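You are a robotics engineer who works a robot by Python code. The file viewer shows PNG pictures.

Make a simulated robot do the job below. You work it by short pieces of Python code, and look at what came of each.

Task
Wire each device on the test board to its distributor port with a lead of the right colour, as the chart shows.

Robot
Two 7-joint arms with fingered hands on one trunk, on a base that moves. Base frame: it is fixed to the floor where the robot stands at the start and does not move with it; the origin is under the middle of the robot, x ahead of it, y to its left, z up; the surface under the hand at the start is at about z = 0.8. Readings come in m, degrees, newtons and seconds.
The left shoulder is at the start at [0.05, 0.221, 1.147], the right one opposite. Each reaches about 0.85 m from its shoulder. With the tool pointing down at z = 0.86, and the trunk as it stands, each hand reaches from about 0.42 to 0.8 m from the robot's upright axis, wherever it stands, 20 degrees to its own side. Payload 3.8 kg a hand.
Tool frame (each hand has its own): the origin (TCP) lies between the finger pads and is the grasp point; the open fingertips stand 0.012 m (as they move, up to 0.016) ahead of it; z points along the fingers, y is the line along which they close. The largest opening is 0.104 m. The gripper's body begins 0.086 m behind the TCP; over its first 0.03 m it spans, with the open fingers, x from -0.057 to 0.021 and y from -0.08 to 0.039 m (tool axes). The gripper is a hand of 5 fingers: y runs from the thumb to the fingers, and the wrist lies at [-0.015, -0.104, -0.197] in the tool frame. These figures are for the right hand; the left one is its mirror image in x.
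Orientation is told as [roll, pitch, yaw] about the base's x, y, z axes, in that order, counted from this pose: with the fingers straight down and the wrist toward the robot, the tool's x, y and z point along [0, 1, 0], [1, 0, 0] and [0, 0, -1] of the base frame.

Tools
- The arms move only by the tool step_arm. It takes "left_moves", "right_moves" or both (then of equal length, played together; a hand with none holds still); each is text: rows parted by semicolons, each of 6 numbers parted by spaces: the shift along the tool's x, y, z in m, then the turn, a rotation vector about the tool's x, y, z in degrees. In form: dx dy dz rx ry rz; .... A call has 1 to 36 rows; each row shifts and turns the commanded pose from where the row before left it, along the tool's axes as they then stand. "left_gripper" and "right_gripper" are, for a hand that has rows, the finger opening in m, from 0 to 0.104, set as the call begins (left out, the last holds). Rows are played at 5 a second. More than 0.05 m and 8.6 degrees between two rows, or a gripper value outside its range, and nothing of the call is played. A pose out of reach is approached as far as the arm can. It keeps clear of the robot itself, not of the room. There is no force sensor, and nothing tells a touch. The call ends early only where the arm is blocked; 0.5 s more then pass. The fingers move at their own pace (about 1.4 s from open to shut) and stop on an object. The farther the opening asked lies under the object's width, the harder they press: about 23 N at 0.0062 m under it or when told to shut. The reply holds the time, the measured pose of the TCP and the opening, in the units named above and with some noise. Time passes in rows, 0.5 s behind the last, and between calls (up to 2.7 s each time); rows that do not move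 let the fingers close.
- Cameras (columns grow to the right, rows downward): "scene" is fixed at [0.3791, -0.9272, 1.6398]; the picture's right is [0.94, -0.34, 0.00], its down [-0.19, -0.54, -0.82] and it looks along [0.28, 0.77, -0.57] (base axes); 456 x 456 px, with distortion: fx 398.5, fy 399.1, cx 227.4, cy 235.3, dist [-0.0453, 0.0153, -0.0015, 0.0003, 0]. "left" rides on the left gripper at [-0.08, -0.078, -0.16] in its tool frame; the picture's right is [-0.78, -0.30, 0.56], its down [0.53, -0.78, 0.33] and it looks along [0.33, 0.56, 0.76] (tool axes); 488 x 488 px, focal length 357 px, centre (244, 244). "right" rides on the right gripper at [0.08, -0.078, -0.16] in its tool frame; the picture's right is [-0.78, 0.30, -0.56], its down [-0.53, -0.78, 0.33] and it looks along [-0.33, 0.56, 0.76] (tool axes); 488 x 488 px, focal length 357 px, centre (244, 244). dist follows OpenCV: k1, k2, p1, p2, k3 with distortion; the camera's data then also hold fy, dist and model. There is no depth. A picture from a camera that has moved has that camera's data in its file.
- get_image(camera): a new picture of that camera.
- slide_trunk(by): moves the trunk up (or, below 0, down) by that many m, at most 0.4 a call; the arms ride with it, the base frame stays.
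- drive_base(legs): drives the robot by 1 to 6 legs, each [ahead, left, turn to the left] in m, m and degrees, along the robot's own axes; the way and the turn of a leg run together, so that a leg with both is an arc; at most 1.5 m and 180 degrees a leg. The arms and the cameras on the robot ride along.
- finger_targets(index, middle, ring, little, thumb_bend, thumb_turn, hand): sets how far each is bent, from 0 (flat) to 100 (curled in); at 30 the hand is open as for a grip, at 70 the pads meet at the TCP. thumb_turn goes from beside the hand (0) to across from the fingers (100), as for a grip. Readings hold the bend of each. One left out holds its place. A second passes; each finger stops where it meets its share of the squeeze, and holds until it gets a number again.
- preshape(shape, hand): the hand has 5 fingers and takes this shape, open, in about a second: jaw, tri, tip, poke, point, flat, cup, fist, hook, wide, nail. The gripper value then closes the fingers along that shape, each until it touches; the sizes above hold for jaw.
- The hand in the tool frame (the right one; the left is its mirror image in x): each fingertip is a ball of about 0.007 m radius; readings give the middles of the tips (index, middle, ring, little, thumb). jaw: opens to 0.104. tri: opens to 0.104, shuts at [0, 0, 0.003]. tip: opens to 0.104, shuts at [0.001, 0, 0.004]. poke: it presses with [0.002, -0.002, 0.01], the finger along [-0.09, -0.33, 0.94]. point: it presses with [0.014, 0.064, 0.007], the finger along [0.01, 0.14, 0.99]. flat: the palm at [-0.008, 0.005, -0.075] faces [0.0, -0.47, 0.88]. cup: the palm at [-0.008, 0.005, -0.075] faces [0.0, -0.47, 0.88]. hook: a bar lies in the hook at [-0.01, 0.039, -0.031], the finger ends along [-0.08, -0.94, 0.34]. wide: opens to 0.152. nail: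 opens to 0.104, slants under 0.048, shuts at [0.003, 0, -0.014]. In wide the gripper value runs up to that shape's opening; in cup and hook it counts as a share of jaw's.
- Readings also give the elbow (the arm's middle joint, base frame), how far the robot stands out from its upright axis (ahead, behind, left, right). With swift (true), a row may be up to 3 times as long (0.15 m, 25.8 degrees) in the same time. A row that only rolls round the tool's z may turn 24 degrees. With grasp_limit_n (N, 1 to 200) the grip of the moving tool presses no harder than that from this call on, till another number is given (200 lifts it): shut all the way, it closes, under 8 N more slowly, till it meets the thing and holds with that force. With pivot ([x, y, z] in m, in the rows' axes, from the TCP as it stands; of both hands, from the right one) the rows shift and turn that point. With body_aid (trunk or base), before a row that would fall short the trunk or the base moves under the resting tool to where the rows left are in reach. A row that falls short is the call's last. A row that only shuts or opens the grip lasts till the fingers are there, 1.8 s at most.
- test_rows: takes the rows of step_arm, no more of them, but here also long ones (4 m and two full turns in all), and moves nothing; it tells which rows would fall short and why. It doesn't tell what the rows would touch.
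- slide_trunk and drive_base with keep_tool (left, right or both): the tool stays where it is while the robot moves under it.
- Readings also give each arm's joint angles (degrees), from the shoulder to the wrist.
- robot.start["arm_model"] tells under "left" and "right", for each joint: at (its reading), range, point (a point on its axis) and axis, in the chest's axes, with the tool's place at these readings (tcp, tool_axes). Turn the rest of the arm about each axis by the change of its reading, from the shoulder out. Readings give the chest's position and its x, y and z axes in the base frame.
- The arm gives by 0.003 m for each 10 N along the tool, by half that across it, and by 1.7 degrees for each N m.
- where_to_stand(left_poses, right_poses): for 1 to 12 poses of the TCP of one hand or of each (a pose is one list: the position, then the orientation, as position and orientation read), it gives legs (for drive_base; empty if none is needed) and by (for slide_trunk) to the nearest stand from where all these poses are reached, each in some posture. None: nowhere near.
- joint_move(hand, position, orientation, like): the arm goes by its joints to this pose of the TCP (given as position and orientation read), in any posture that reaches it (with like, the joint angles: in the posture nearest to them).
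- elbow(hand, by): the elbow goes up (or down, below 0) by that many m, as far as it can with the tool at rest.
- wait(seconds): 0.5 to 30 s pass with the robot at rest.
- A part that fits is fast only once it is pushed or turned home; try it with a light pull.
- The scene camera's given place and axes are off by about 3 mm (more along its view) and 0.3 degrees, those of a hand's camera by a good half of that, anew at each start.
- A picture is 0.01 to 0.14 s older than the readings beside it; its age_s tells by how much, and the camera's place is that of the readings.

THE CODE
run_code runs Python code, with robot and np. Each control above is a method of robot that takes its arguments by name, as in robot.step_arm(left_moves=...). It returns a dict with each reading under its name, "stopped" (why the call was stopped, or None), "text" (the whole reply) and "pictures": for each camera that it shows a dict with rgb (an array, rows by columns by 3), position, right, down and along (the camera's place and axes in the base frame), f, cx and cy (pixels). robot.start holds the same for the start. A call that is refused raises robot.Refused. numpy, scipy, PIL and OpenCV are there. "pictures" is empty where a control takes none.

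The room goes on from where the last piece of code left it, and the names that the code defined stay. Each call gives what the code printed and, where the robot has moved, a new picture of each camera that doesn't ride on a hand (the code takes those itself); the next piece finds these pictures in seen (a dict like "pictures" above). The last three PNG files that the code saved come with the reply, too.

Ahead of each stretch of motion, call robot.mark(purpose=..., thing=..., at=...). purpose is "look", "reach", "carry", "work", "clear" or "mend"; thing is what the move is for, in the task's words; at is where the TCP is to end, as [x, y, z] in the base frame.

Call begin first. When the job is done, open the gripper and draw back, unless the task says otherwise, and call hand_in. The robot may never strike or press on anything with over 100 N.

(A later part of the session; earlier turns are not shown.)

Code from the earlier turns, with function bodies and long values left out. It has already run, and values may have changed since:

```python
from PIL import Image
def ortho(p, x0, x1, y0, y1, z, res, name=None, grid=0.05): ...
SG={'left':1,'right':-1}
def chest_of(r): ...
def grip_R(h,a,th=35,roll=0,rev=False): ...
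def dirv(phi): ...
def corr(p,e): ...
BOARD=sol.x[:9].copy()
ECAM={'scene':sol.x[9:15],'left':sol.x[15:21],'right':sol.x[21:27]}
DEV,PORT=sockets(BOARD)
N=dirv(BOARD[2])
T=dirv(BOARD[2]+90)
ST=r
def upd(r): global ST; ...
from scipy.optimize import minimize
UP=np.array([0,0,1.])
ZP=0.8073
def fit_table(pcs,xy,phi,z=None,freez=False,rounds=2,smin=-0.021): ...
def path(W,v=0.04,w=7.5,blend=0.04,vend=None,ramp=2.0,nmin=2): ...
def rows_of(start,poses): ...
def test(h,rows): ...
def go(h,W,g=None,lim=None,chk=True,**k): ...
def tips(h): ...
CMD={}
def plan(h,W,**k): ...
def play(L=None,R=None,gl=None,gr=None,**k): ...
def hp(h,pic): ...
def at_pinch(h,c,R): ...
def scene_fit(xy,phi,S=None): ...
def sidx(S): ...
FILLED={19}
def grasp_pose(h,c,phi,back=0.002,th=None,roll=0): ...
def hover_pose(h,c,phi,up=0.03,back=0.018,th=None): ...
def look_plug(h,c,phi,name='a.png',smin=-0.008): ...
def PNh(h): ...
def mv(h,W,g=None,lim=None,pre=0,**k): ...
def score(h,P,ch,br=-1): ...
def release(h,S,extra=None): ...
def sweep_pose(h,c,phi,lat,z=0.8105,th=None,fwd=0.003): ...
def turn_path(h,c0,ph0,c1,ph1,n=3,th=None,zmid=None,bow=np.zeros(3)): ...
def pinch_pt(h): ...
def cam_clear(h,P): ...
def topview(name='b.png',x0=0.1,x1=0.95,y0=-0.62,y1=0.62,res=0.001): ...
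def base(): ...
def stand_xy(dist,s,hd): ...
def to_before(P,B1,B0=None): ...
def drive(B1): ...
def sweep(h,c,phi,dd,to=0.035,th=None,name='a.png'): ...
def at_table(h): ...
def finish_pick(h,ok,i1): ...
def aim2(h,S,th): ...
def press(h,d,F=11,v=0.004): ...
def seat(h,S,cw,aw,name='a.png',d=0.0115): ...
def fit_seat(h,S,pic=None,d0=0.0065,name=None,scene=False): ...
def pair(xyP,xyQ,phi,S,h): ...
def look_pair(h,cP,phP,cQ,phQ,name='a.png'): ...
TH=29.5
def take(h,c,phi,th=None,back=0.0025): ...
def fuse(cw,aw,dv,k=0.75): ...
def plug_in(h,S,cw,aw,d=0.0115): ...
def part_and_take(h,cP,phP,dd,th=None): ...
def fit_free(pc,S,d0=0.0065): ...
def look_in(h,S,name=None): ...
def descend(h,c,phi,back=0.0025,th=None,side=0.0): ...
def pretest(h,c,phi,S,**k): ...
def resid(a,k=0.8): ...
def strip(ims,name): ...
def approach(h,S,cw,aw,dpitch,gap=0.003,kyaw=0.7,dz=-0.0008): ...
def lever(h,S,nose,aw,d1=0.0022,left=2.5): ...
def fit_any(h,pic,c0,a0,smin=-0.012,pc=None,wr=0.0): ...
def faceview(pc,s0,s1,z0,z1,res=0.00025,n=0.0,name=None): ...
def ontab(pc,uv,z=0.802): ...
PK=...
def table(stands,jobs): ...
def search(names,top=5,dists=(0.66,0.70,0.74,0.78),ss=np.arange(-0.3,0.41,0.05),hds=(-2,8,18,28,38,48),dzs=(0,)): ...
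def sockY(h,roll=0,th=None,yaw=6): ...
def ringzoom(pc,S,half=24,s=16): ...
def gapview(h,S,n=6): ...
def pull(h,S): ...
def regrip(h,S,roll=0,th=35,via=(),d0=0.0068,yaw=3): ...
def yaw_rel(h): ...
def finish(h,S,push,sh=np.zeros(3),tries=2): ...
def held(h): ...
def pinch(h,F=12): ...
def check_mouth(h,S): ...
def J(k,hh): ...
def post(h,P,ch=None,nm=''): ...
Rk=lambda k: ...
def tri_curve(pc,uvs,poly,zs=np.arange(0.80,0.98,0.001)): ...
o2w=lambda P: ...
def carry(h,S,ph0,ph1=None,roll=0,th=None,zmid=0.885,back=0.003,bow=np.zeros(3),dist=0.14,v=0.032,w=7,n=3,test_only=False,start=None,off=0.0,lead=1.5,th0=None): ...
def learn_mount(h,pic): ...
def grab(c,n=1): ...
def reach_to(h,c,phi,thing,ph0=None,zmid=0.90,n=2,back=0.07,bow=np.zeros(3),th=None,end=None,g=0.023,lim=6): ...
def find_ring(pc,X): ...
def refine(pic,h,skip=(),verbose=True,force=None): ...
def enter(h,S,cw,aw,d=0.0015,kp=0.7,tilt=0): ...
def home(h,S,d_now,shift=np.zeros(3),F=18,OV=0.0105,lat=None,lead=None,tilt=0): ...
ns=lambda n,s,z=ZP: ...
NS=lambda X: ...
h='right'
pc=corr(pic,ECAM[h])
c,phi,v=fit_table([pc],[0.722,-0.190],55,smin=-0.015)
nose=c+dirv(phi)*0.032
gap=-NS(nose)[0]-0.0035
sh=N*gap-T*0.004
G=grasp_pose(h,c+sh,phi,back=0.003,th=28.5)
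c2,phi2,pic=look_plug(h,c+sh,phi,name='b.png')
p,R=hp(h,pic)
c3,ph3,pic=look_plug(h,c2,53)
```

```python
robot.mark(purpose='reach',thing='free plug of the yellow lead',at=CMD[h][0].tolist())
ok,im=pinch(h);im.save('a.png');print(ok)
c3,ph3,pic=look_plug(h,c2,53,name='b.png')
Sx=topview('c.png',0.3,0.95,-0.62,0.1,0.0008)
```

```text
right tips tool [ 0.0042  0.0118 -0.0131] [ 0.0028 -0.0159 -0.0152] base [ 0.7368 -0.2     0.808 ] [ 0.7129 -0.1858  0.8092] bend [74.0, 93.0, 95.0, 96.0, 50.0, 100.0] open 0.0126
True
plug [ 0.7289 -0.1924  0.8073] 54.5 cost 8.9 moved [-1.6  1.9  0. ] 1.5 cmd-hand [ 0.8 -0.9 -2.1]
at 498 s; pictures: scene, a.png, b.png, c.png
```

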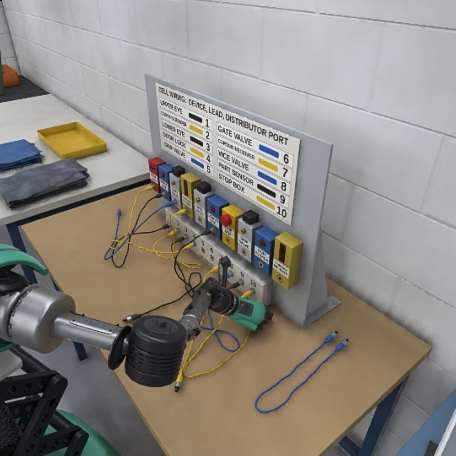

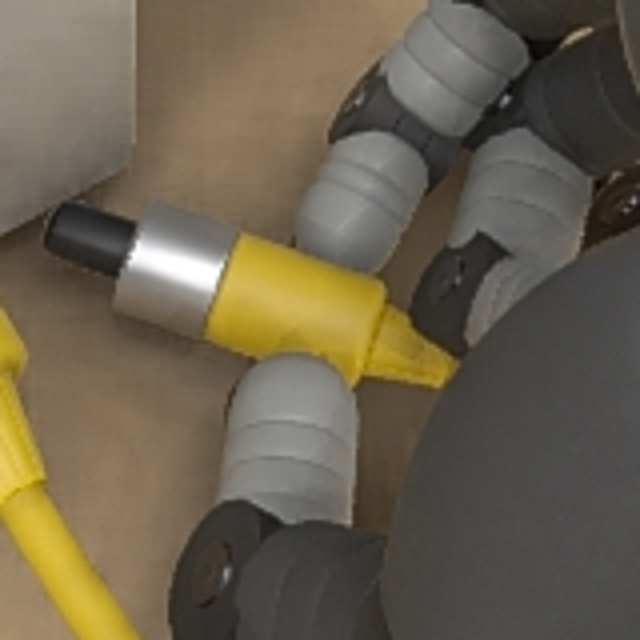

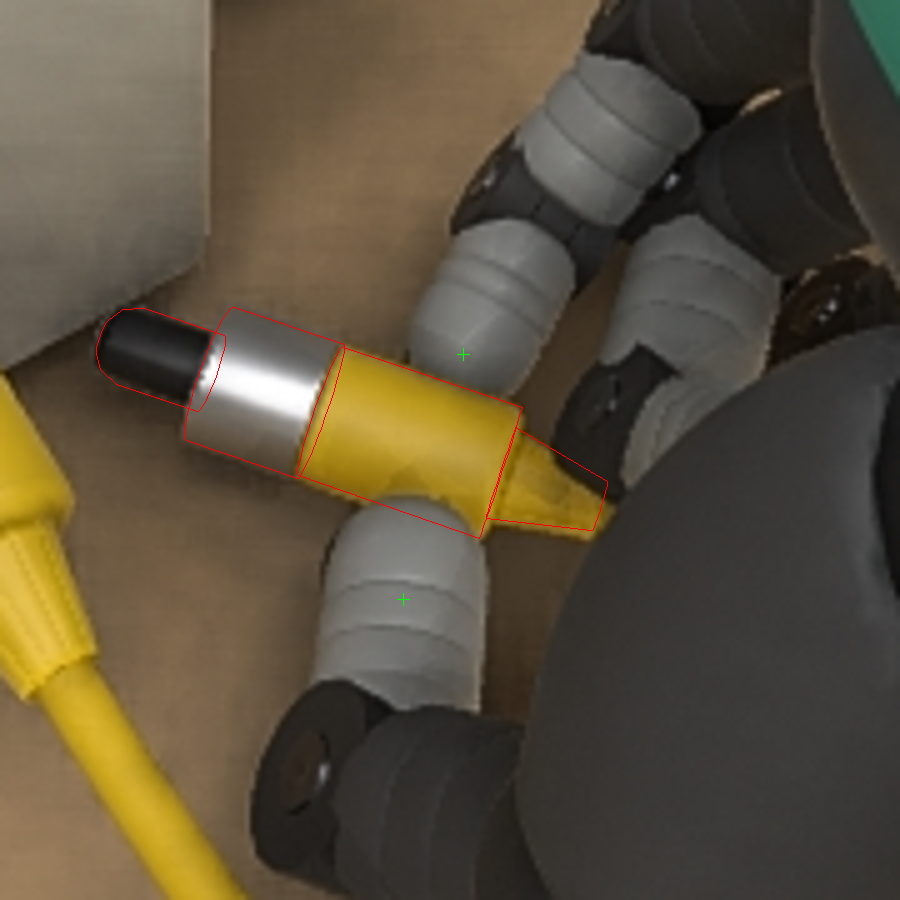

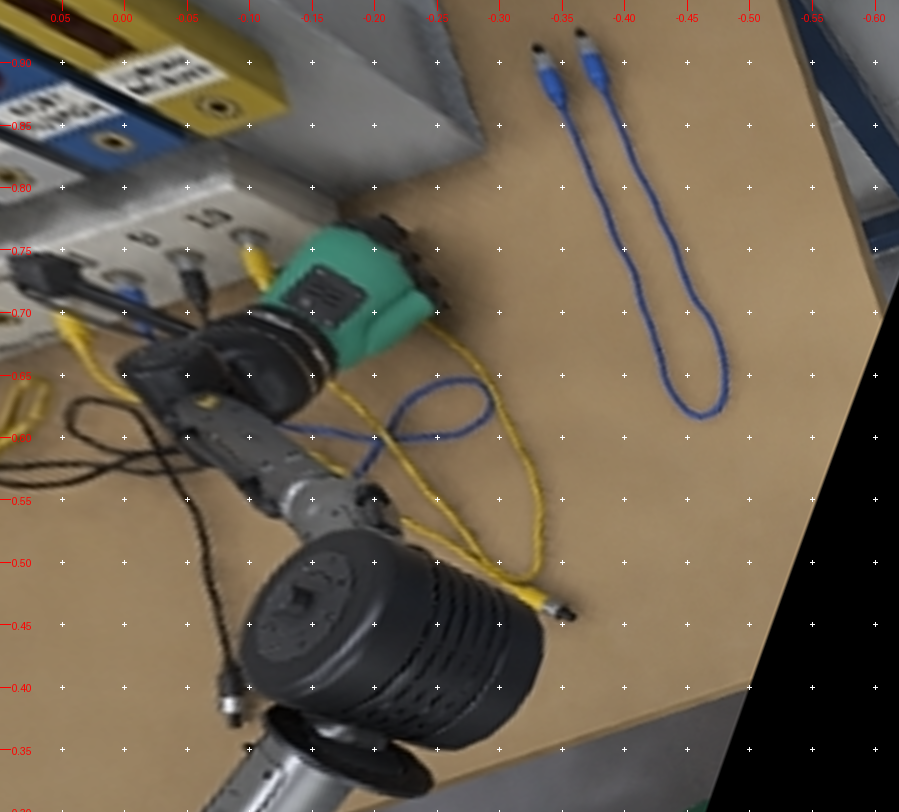

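```python
S=DEV[6];th=28.5
print(NS(pinch_pt(h)),cam_clear(h,CMD[h]))
c0=pinch_pt(h);R0=CMD[h][1]
Ri=sockY(h,0,th,1.5);ph1=BOARD[2]+SG[h]*1.5;pre=S-N*(0.034+0.003+0.010)
def P_(n,s,z,ph):
    c=ns(n,s);c[2]=z;return at_pinch(h,c,grip_R(h,dirv(ph),th=th))
W=[at_pinch(h,c0-N*0.006+UP*0.012,R0),P_(-0.06,0.278,0.86,50),P_(-0.105,0.255,0.925,38),P_(-0.115,0.17,0.965,25),P_(-0.10,0.115,0.969,ph1+1),at_pinch(h,pre-N*0.02+UP*0.002,Ri),at_pinch(h,pre,Ri)]
for w in W: print(np.round(NS(w[0]+w[1]@PNh(h)),3),cam_clear(h,w))
print(test(h,plan(h,W,v=0.032,w=7,blend=0.025,ramp=2.5)))
```

```text
[-0.032  0.272] [-0.0637  0.2063  0.9793]
[-0.038  0.272] [-0.0697  0.2063  0.9913]
[-0.06   0.278] [-0.0864  0.2102  1.0323]
[-0.105  0.255] [-0.1167  0.1831  1.0973]
[-0.115  0.17 ] [-0.1102  0.0972  1.1373]
[-0.1    0.115] [-0.0862  0.0433  1.1413]
[-0.067  0.108] [-0.0524  0.0369  1.1392]
[-0.047  0.108] [-0.0324  0.0369  1.1372]
test right 15 every row is in reach
True
at 498 s; pictures: scene
```

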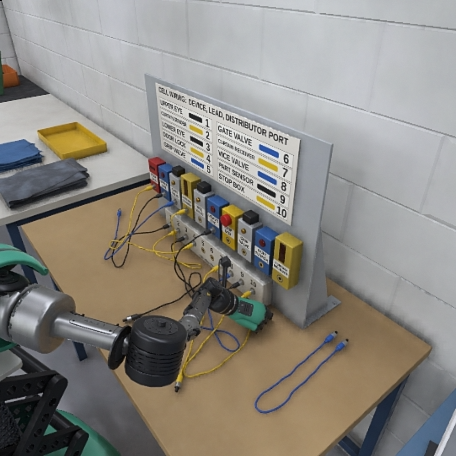

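```python
robot.mark(purpose='carry',thing='yellow lead to stop box',at=(S-N*0.03).tolist())
go(h,W,v=0.032,w=7,blend=0.025,ramp=2.5);tips(h);print(held(h))
cw,aw,pic,dv=aim2(h,S,th)
Image.fromarray(pic['rgb']).resize((976,976)).save('b.png')
```

```text
test right 15 every row is in reach
err [0.2 2.  0.8] 0.22
right p [0.6648, -0.0423, 0.9516] o [28.6, -0.1, -73.3] open 0.0087 q [97.2, 40.2, -92.5, 85.9, 50.2, -111.1, 159.8] elbow [0.4642, -0.2944, 1.1378] t 502.0
right tips tool [ 0.0042  0.0114 -0.0143] [ 0.0041 -0.0138 -0.0145] base [ 0.665  -0.0541  0.9662] [ 0.6576 -0.03    0.9663] bend [74.0, 100.0, 100.0, 100.0, 50.0, 100.0] open 0.0087
True
ring [0.67 0.01] 19
sockets [7] cam fix [-0.3 -0.2 -0.1 -0.2  0.2  0. ] res [[-0.0, -0.0]]
in hand: along,lat,up,pitch,yaw [ 3.55  1.39 -1.74 -5.29 -1.08] cost 11.89 nose tool [ 0.0371 -0.      0.0022]
target seen False nose rel (n,left,up) [-7.9 -0.1  2.1] axis left,up [-0.5  5.3] hand-cmd [1.3 1.7 0.4]
scene: blob off px [0.03 0.07] -> along ray mm 0.23 J 0.32
at 502 s; pictures: scene, c.png, b.png
```

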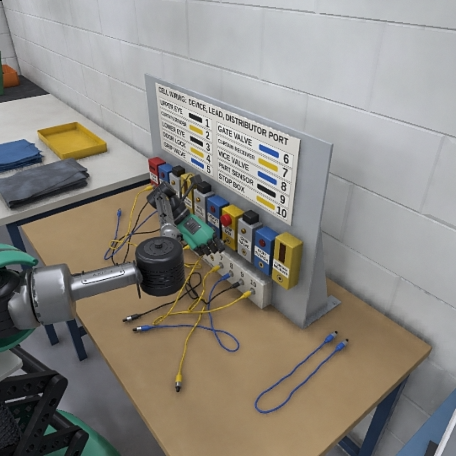

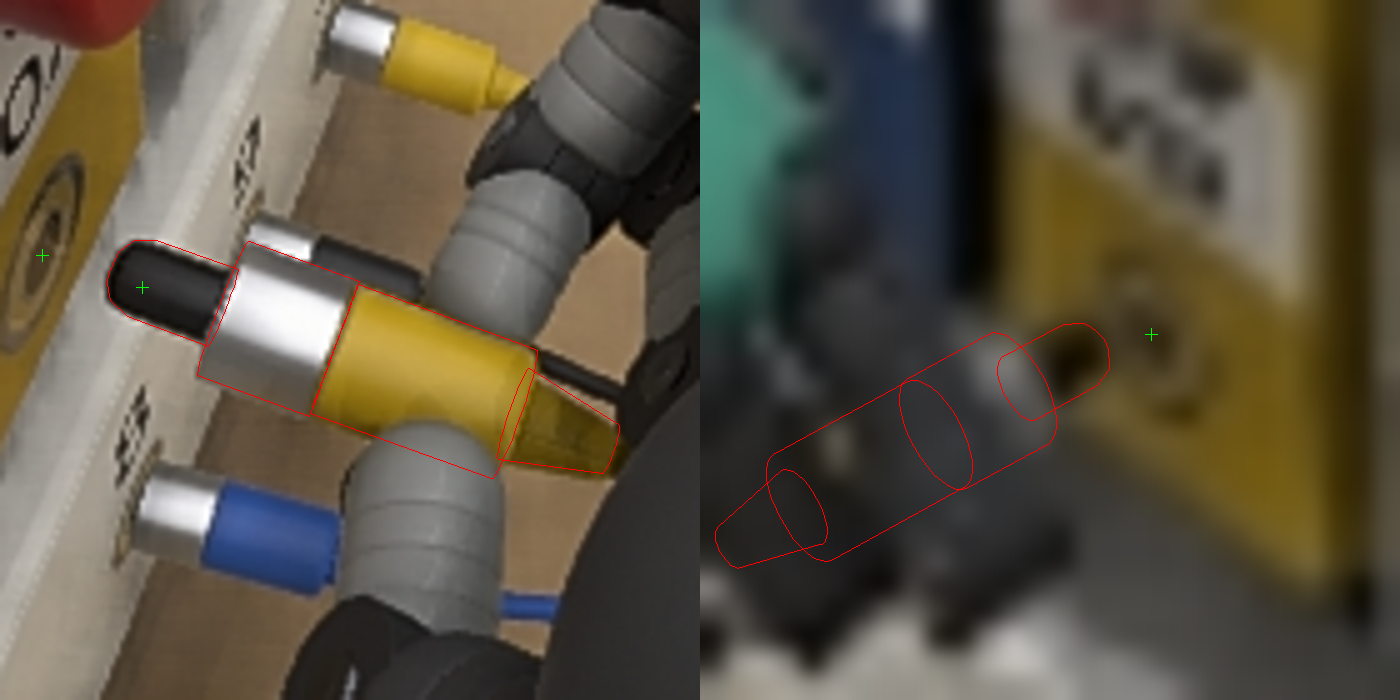

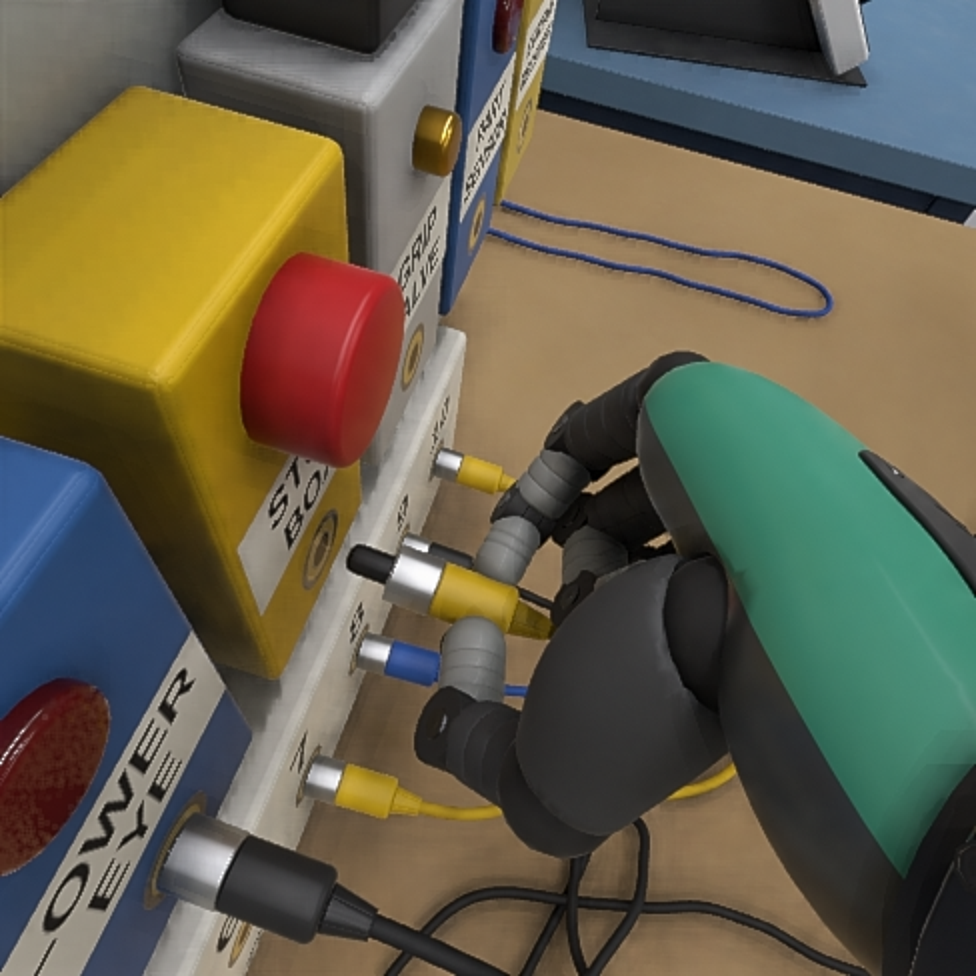

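```python
cw2,aw2=fuse(cw,aw,dv)
a2,dd=enter(h,S,cw2,aw2);print(dd)
```

```text
pitch share 0.7 lead 1.0 axis after [-0.1  1.5] camera at seat [-0.0014  0.0369  1.1366] at mouth [-0.0129  0.0369  1.1366]
no sockets seen lag 0.1 tipmid [-37.5   1.2   0.9] open 0.0087 no sockets seen depth 0.3 yaw,pitch [1.1 4.2] lat 0.1 cost 13.3 tipmid-centre [-4.   1.8  3.4] nsock 0
no sockets seen cmd pinch [-37.7  -0.1   0.5]
0.00033148568869268325
at 503 s; pictures: scene, a.png
```

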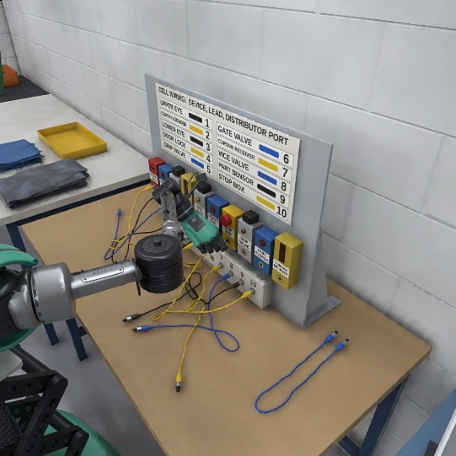

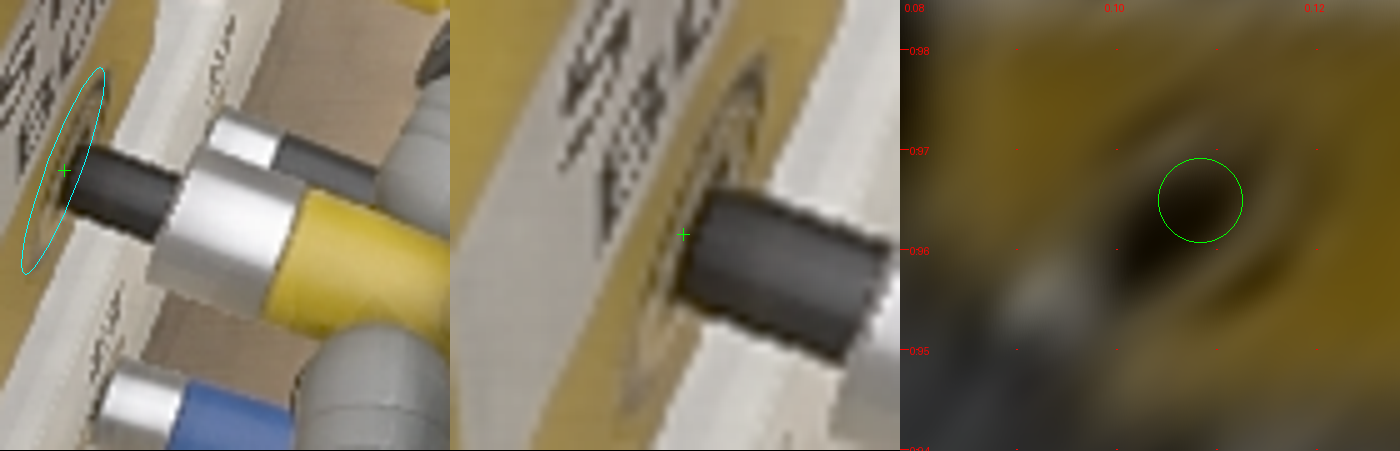

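```python
ok=home(h,S,0.0008,UP*0.0007,OV=0.0108)
```

```text
thumb lead 1.0 -> 2.5 lateral step 2.4 up 0.7
camera at seat [0.0068 0.0252 1.1543]
no sockets seen lag 6.2 tipmid [-23.5   1.3   1.5] open 0.0077 no sockets seen depth 12.1 yaw,pitch [-0.6  4.6] lat -1.2 cost 16.5 tipmid-centre [-1.7  2.3  3.3] nsock 0
   cmd pinch [-16.5   2.3   1.2] index ahead 1.4
no sockets seen lag -2.0 tipmid [-26.3   0.8   2. ] open 0.0077 no sockets seen depth 11.5 yaw,pitch [1.3 0. ] lat -0.1 cost 15.9 tipmid-centre [-3.8  1.4  2. ] nsock 0
HOME camera [0.0005 0.0243 1.1558]
at 506 s; pictures: scene, a.png
```

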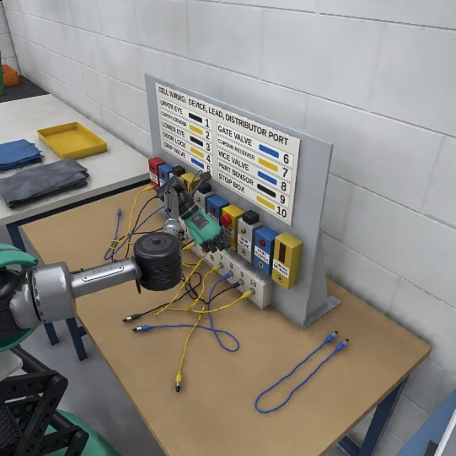

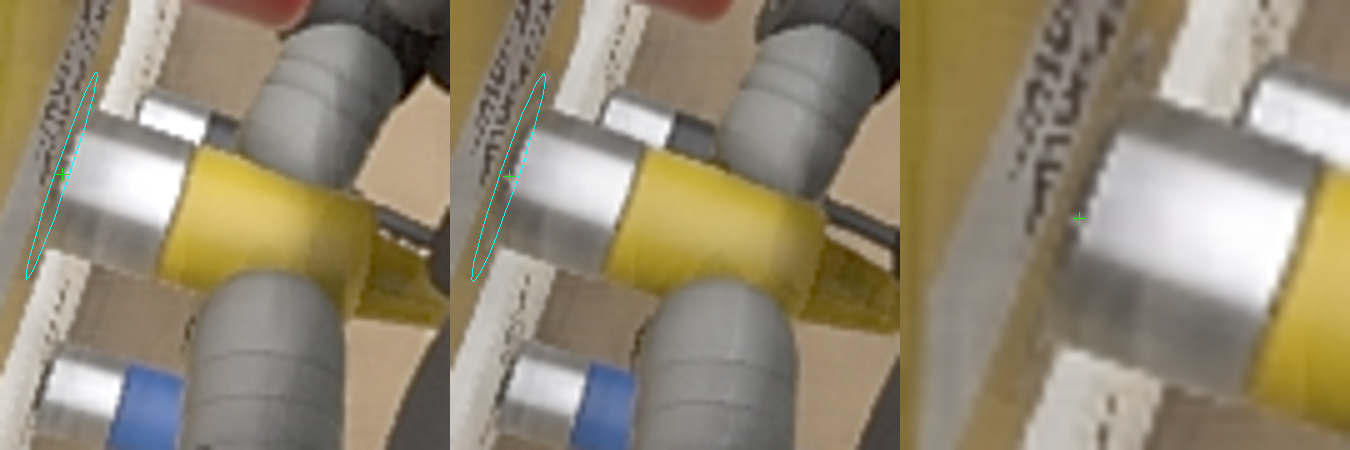

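```python
Sx=topview('b.png',0.28,0.98,-0.62,0.15,0.0007)
Image.fromarray(Sx['avg'].astype(np.uint8) if 'avg' in Sx else Sx['rgb']).crop((90,130,390,430)).resize((1200,1200),Image.BICUBIC).save('a.png')
print(sorted(PK.keys()))
```

```text
['B1', 'B1b', 'B2f', 'B3', 'B3a', 'B3a2', 'B3n', 'B3s', 'K2f', 'K3f', 'Y2', 'Y2b', 'Y3', 'Y3b', 'Y4f', 'Y4h']
at 506 s; pictures: b.png, a.png
```

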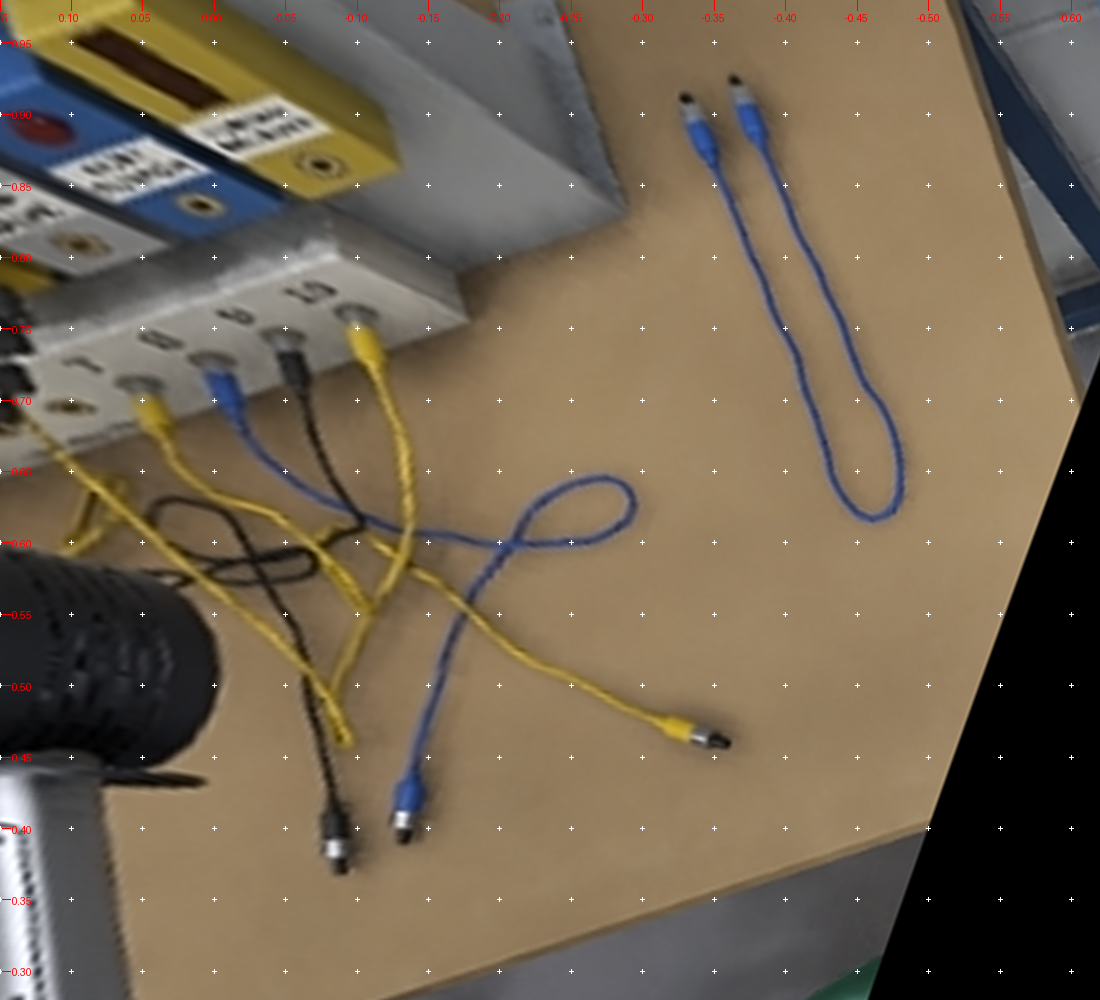

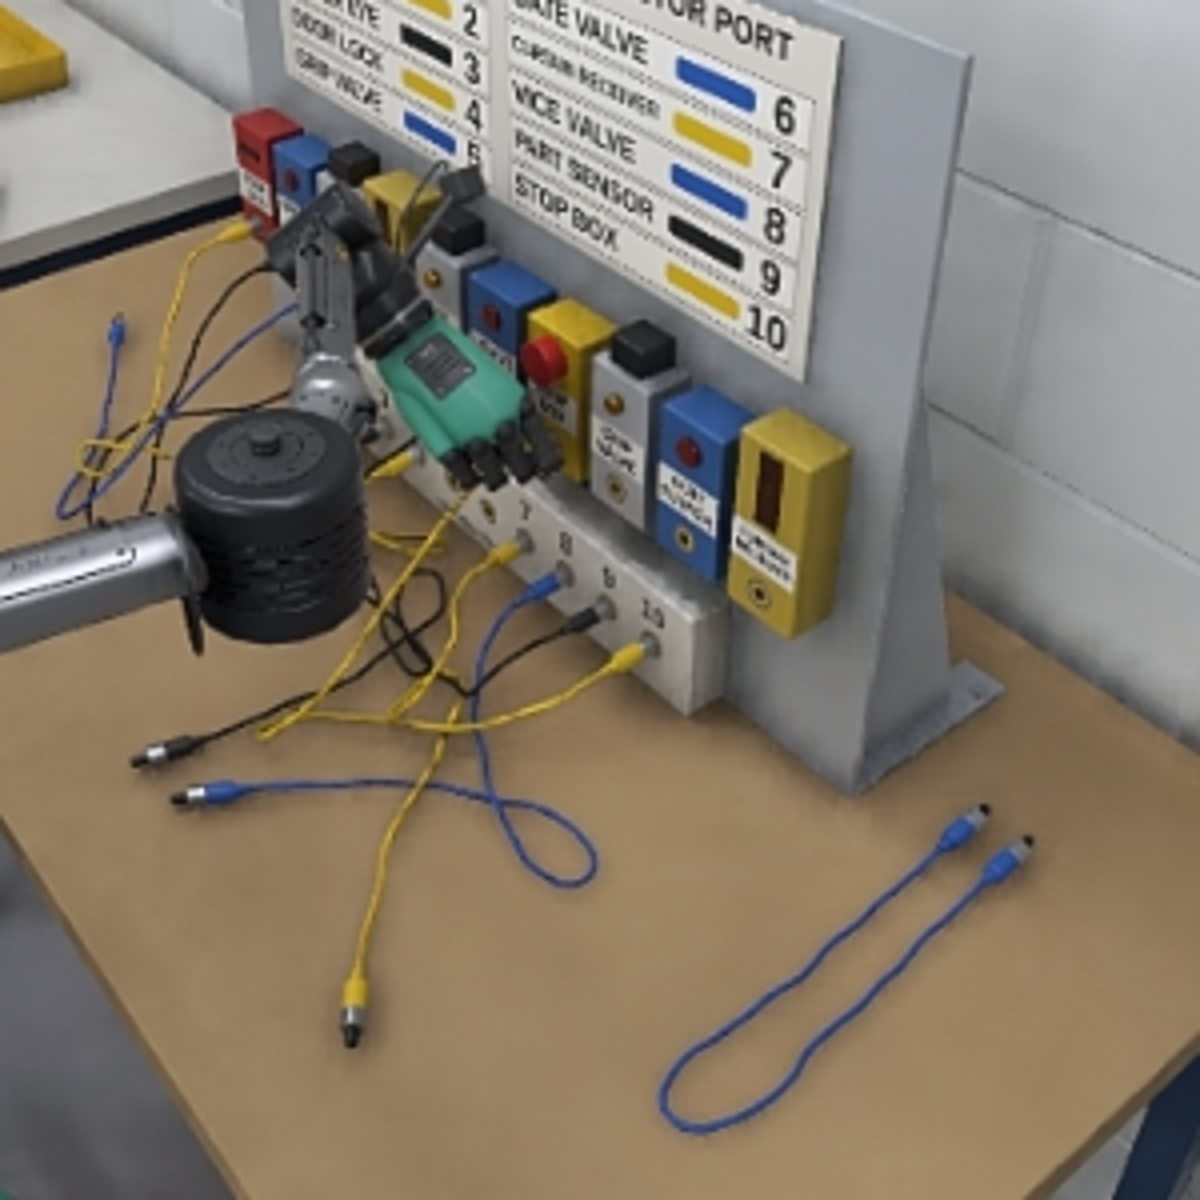

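```python
for k in PK: print(k,PK[k],np.round(NS(np.r_[PK[k][0],0.8]),3))
for nm,xy,ph in [('Y3b',(0.467,-0.33),-105),('K3f',(0.40,-0.083),188),('B2f',(0.42,-0.137),170),('B3a',(0.888,-0.34),22),('B3b',(0.9,-0.372),20)]:
    r=scene_fit(np.array(xy),ph,Sx);print(nm,r)
ss=np.arange(0.0,0.81,0.05)
search(['B3a l'],ss=ss,dists=(0.62,0.66,0.70),hds=(-22,-12,-2,8,18,28))
search(['B3a l','D8 l'],ss=ss,dists=(0.62,0.66,0.70),hds=(-22,-12,-2,8,18,28))
print(ST['robot_extent'] if 'robot_extent' in ST else [k for k in ST.keys()])
```

```text
Y2 ((0.268, 0.048), -75) [-0.39  -0.103]
B1 ((0.418, 0.48), -3) [-0.112 -0.466]
Y3 ((0.48, -0.413), -97) [-0.335  0.401]
B3 ((0.895, -0.355), 20) [0.078 0.477]
K2f ((0.52, 0.078), 140) [-0.142 -0.052]
K3f ((0.4, -0.083), 188) [-0.306  0.063]
B2f ((0.425, -0.143), 150) [-0.302  0.127]
Y4f ((0.66, -0.24), 40) [-0.109  0.294]
Y2b ((0.32, 0.06), -75) [-0.337 -0.098]
Y3b ((0.525, -0.36), 255) [-0.275  0.365]
Y4h (array([ 0.7308, -0.2496]), 35) [-0.045  0.325]
B3a ((0.645, -0.45), 60) [-0.19   0.488]
B3a2 (array([ 0.4523, -0.5054]), 75) [-0.39  0.48]
B3n (array([ 0.7117, -0.3982]), 18) [-0.11  0.46]
B3s (array([ 0.5947, -0.3949]), 272) [-0.22  0.42]
B1b ((0.434, 0.5), 78) [-0.09 -0.48]
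Traceback (most recent call last):
  File "code199", line 3, in <module>
    r=scene_fit(np.array(xy),ph,Sx);print(nm,r)
  File "code36", line 3, in scene_fit
    Sc=corr(S or grab('scene',6),ECAM['scene']);return fit_table([Sc],xy,phi)
                                                       ~~~~~~~~~^^^^^^^^^^^^^
  File "code13", line 58, in fit_table
    x,v=nm(f,4 if freez else 3,[1.5,1.5,4,1.5][:4 if freez else 3]);c=c+np.r_[x[:2],x[3] if freez else 0]*1e-3;phi+=x[2]
        ~~^^^^^^^^^^^^^^^^^^^^^^^^^^^^^^^^^^^^^^^^^^^^^^^^^^^^^^^^^
TypeError: 'str' object is not callable
at 506 s; pictures: none, as the robot has not moved
```

```python
import linecache
found=[]
for k_ in list(linecache.cache.keys()):
    if str(k_).startswith('code'):
        L_=linecache.getlines(k_)
        for i_,l_ in enumerate(L_):
            if l_.startswith('def nm(') or l_.startswith('nm='):
                found.append((k_,i_));print(k_,i_,''.join(L_[i_:i_+6]))
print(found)
```

```text
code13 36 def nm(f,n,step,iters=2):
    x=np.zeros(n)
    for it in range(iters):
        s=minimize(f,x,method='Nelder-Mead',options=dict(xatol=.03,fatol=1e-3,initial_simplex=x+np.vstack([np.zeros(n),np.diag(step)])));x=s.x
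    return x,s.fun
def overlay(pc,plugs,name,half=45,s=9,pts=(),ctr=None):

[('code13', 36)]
at 506 s; pictures: none, as the robot has not moved
```

```python
def nm(f,n,step,iters=2):
    x=np.zeros(n)
    for it in range(iters):
        s=minimize(f,x,method='Nelder-Mead',options=dict(xatol=.03,fatol=1e-3,initial_simplex=x+np.vstack([np.zeros(n),np.diag(step)])));x=s.x
    return x,s.fun
FIT={}
for key_,xy_,ph_ in [('Y3b',(0.469,-0.329),-105),('K3f',(0.403,-0.085),188),('B2f',(0.422,-0.136),170),('B3L',(0.884,-0.342),22),('B3R',(0.896,-0.374),20)]:
    FIT[key_]=scene_fit(np.array(xy_),ph_,Sx);print(key_,FIT[key_],np.round(NS(FIT[key_][0]),3))
    PK[key_]=(FIT[key_][0][:2],FIT[key_][1])
ss_=np.arange(0.0,0.81,0.05)
search(['B3L l'],ss=ss_,dists=(0.62,0.66,0.70),hds=(-22,-12,-2,8,18,28))
search(['B3R l','D8 l'],ss=ss_,dists=(0.62,0.66,0.70),hds=(-22,-12,-2,8,18,28))
print([k for k in ST.keys()])
```

```text
Y3b (array([ 0.4689, -0.3283,  0.8073]), np.float64(-107.16549675183767), np.float64(3.1988024724201662)) [-0.318  0.317]
K3f (array([ 0.4019, -0.0858,  0.8073]), np.float64(185.0325234038304), np.float64(3.403970367360495)) [-0.305  0.066]
B2f (array([ 0.4229, -0.1366,  0.8073]), np.float64(171.9311967589916), np.float64(4.979536663481098)) [-0.302  0.121]
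B3L (array([ 0.8815, -0.3423,  0.8073]), np.float64(22.58856804046298), np.float64(4.090010739304355)) [0.069 0.46 ]
B3R (array([ 0.8937, -0.3764,  0.8073]), np.float64(22.554789654841187), np.float64(3.9856917170797854)) [0.07  0.497]
['B3L l']
   34 0.7 0.8 -22 0 [34]
   33 0.7 0.75 -22 0 [33]
   33 0.62 0.8 8 0 [33]
   32 0.66 0.8 -12 0 [32]
   32 0.66 0.8 -22 0 [32]
['B3R l', 'D8 l']
   32 0.7 0.8 -22 0 [35, 32]
   32 0.66 0.8 -2 0 [32, 38]
   31 0.7 0.75 -22 0 [31, 35]
   30 0.62 0.8 8 0 [30, 41]
   30 0.7 0.75 -12 0 [30, 38]
['stopped', 'text', 'clock', 'left_position', 'left_orientation', 'left_opening', 'left_shape', 'left_bend', 'left_fingertips', 'left_joint angles', 'left_elbow', 'right_position', 'right_orientation', 'right_opening', 'right_shape', 'right_bend', 'right_fingertips', 'right_joint angles', 'right_elbow', "right joints allow a turn about the tool's z of", 'trunk travel left (down, up)', 'robot x, y, heading', 'stands out', 'chest position', 'chest axes', 'pictures']
at 506 s; pictures: none, as the robot has not moved
```

```python
print(ST['stands out'],base())
for smax in (0.3,0.4,0.5):
    search(['B3R l'],ss=[smax],dists=(0.66,0.70),hds=(-32,-22,-12,-2,8,18,28),top=3)
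    search(['B3R l','D8 l'],ss=[smax],dists=(0.66,0.70),hds=(-32,-22,-12,-2,8,18,28),top=3)
    search(['B3R l','P5 l'],ss=[smax],dists=(0.66,0.70),hds=(-32,-22,-12,-2,8,18,28),top=3)
for key_,S_ in [('Y3b',DEV[9]),('K3f',DEV[8]),('B2f',DEV[4])]:
    print(key_,score(*J(key_,'right'),chest_of(ST)),score('right',at_pinch('right',S_-N*0.03,sockY('right',0,30,3)),chest_of(ST)))
print([round(score(*J(k_,'right'),chest_of(ST))) for k_ in ['P5','P6','D5','D8','D9','D10','B3n','B3a','B3a2','B3s']])
```

```text
[0.644, 0.37, 0.568, 0.44] [-0.0065 -0.1679 37.7   ]
['B3R l']
   none
['B3R l', 'D8 l']
   none
['B3R l', 'P5 l']
   none
['B3R l']
   15 0.7 0.4 -32 0 [15]
   14 0.66 0.4 -22 0 [14]
   9 0.66 0.4 -32 0 [9]
['B3R l', 'D8 l']
   14 0.7 0.4 -32 0 [15, 14]
   9 0.66 0.4 -32 0 [9, 11]
   8 0.66 0.4 -22 0 [14, 8]
['B3R l', 'P5 l']
   15 0.7 0.4 -32 0 [15, 34]
   14 0.66 0.4 -22 0 [14, 31]
   9 0.66 0.4 -32 0 [9, 34]
['B3R l']
   19 0.7 0.5 -22 0 [19]
   17 0.66 0.5 -12 0 [17]
   16 0.7 0.5 -32 0 [16]
['B3R l', 'D8 l']
   19 0.7 0.5 -22 0 [19, 23]
   17 0.66 0.5 -12 0 [17, 19]
   16 0.7 0.5 -32 0 [16, 18]
['B3R l', 'P5 l']
   19 0.7 0.5 -22 0 [19, 42]
   17 0.66 0.5 -12 0 [17, 41]
   16 0.7 0.5 -32 0 [16, 41]
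Y3b 16.431899404474066 22.65547735423513
K3f 36.20243798105821 16.777212933829617
B2f 31.273710740483466 9.14126480604267
[12, 13, 9, 12, 17, 23, 38, 37, 22, 5]
at 506 s; pictures: none, as the robot has not moved
```

```python
def release2(h,S,thing,W2=None,g=0.019):
    robot.mark(purpose='clear',thing='plug in its socket',at=(S-N*0.055+UP*0.03).tolist())
    p,R=CMD[h];rows=[np.zeros(6)]*2+plan(h,[(p-N*0.005+UP*0.013,R),(p-N*0.03+UP*0.034,R)],v=0.022,blend=0.01,ramp=1.5,vend=1)
    FILLED.add(sidx(S))
    return play(L=rows,gl=g) if h=='left' else play(R=rows,gr=g)
def PP(n,s,z,ph,th=None,roll=0,hh=None):
    hh=hh or h;c=ns(n,s);c[2]=z;return at_pinch(hh,c,grip_R(hh,dirv(ph),th=th or TH,roll=roll))
cK,phK=FIT['K3f'][0],float(FIT['K3f'][1])
W=[PP(-0.12,0.105,1.005,30,27),PP(-0.19,0.095,0.98,80),PP(-0.25,0.08,0.93,140),hover_pose(h,cK,phK,th=28)]
p,R=CMD[h];st_=(p-N*0.03+UP*0.034,R)
rows_=rows_of(CMD[h],path([CMD[h],st_]+W,v=0.045,w=8.3,blend=0.05));print(test(h,rows_),[cam_clear(h,w) for w in W])
release2(h,S,'')
robot.mark(purpose='reach',thing='free plug of the black lead',at=grasp_pose(h,cK,phK)[0].tolist())
go(h,W,g=0.023,lim=6,v=0.045,w=8.3,blend=0.05)
c2,ph2,pic=look_plug(h,cK,phK)
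Image.fromarray(pic['rgb']).resize((976,976)).save('b.png')
```

```text
test right 25 every row is in reach
True [array([-0.1172,  0.0312,  1.1769]), array([-0.2482,  0.0523,  1.1525]), array([-0.2994,  0.1237,  1.1047]), array([-0.2915,  0.1537,  1.    ])]
test right 24 every row is in reach
err [-0.4  0.5  0.1] 0.37
right p [0.4172, -0.0831, 0.8229] o [28.3, -0.2, 95.1] open 0.0229 q [88.6, 73.6, -104.8, 107.8, 128.6, -48.6, -38.6] elbow [0.422, -0.4631, 1.1181] t 514.3
plug [ 0.4014 -0.0847  0.8073] 187.1 cost 4.7 moved [-0.6  1.1  0. ] 2.0 cmd-hand [-0.9  0.1  0.2]
at 514 s; pictures: scene, a.png, b.png
```

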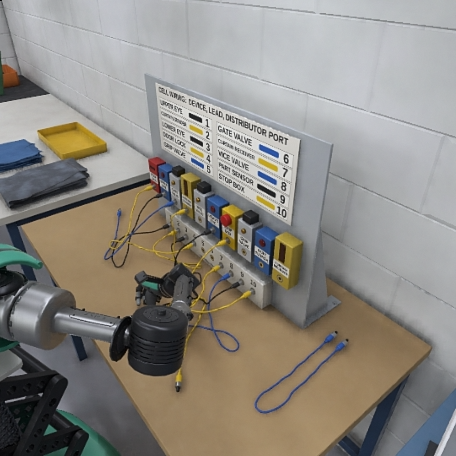

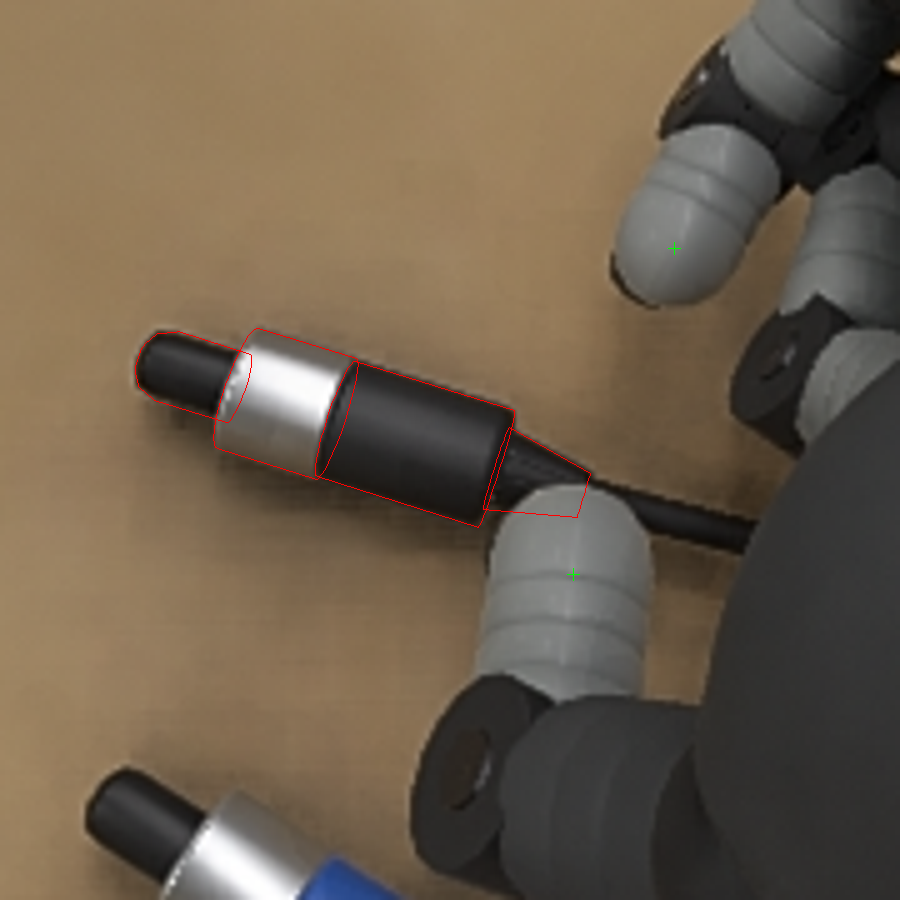

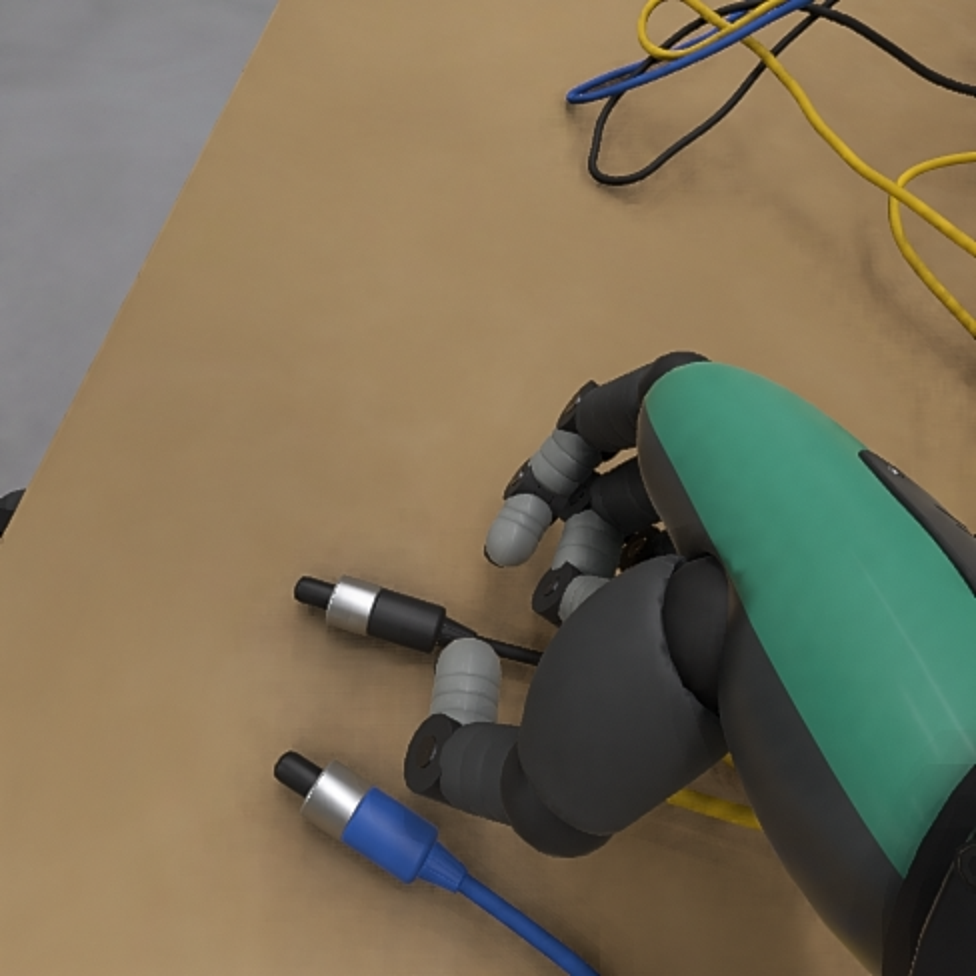

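```python
th=28.5
ok=finish_pick(h,*descend(h,c2,ph2,back=0.003,th=th))
```

```text
right tips tool [ 0.0035  0.0189 -0.0143] [ 0.003  -0.0186 -0.0152] base [ 0.4001 -0.0645  0.8089] [ 0.4055 -0.1016  0.8094] bend [72.0, 93.0, 95.0, 96.0, 50.0, 100.0] open 0.0231
pinch height 0.8084
right tips tool [ 0.004   0.0129 -0.0139] [ 0.0036 -0.0145 -0.0154] base [ 0.4    -0.0703  0.8087] [ 0.4044 -0.0973  0.8098] bend [74.0, 93.0, 95.0, 96.0, 50.0, 100.0] open 0.0143
picked True
at 517 s; pictures: scene, a.png
```

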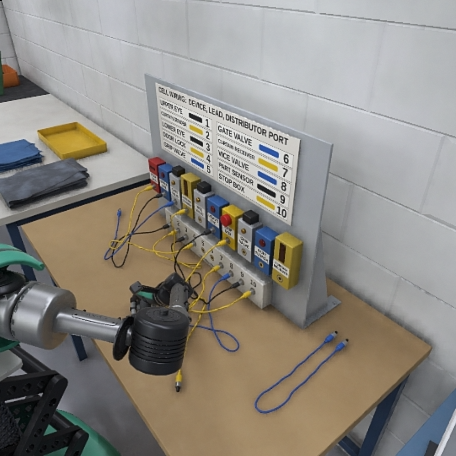

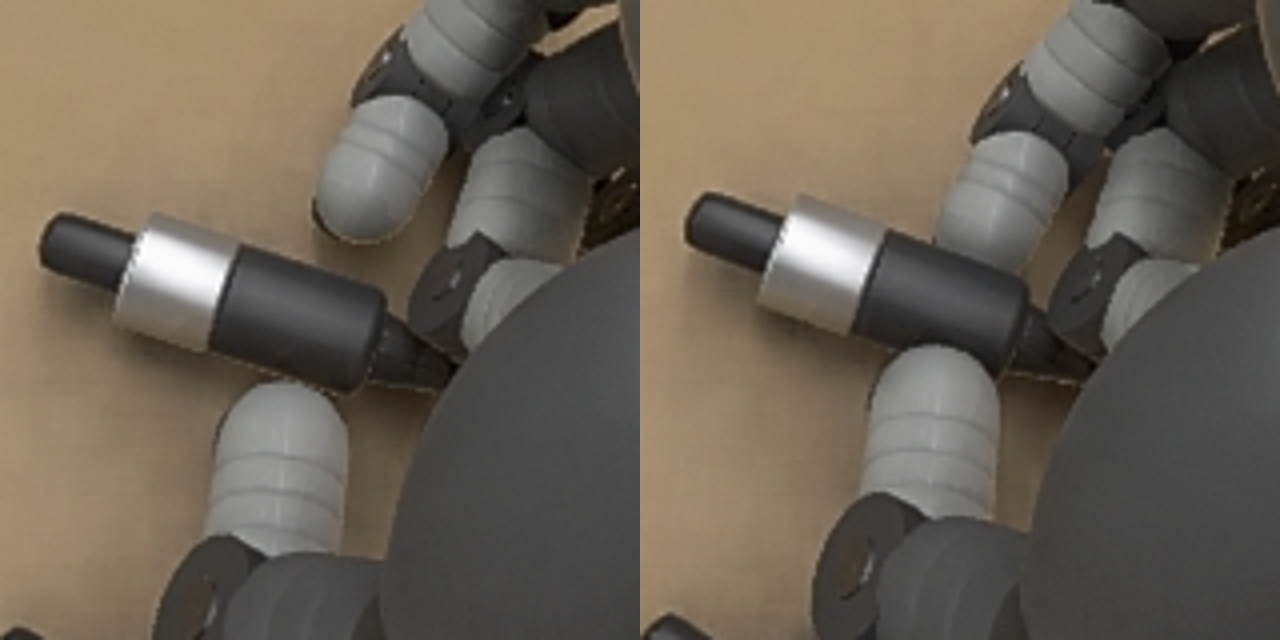

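```python
def carry2(h,S,via,th,thing,roll=0,lead=1.5,v=0.032,w=7,first=None):
    p,R=CMD[h];Ri=sockY(h,roll,th,lead);pre=S-N*0.047
    W=[first or (p+UP*0.03,R)]+via+[at_pinch(h,pre-N*0.022+UP*0.002,Ri),at_pinch(h,pre,Ri)]
    robot.mark(purpose='carry',thing=thing,at=(S-N*0.03).tolist())
    go(h,W,v=v,w=w,blend=0.025,ramp=2.5);tips(h);return held(h)
S=DEV[8]
via=[PP(-0.275,0.078,0.89,152,th),PP(-0.235,0.12,0.945,108,th),PP(-0.185,0.185,0.968,65,th),PP(-0.125,0.24,0.969,30,th)]
print(carry2(h,S,via,th,'black lead to part sensor'))
cw,aw,pic,dv=aim2(h,S,th)
Image.fromarray(pic['rgb']).resize((976,976)).save('b.png')
```

```text
test right 31 every row is in reach
err [-0.2 -0.5  0. ] 0.1
right p [0.7098, -0.1815, 0.9508] o [28.5, -0.1, -73.1] open 0.0084 q [99.7, 63.4, -96.3, 97.5, 47.7, -102.1, 151.7] elbow [0.4487, -0.4147, 1.1465] t 523.4
right tips tool [ 0.0031  0.0114 -0.013 ] [ 0.0036 -0.0145 -0.0154] base [ 0.7098 -0.1934  0.9637] [ 0.7016 -0.1688  0.966 ] bend [74.0, 100.0, 100.0, 100.0, 50.0, 100.0] open 0.0084
True
sockets [8] cam fix [-0.7  0.7 -0.2  0.4  0.5  0.1] res [[-0.1, 0.1]]
in hand: along,lat,up,pitch,yaw [  3.43   0.92  -0.72 -21.89   2.49] cost 5.16 nose tool [ 0.0396  0.0015 -0.0082]
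target seen True nose rel (n,left,up) [-11.   -2.2  11.7] axis left,up [-3.8 21.4] hand-cmd [ 0.9  0.9 -0.2]
scene: blob off px [-0.07  0.47] -> along ray mm 0.95 J 0.33
at 526 s; pictures: scene, c.png, b.png
```

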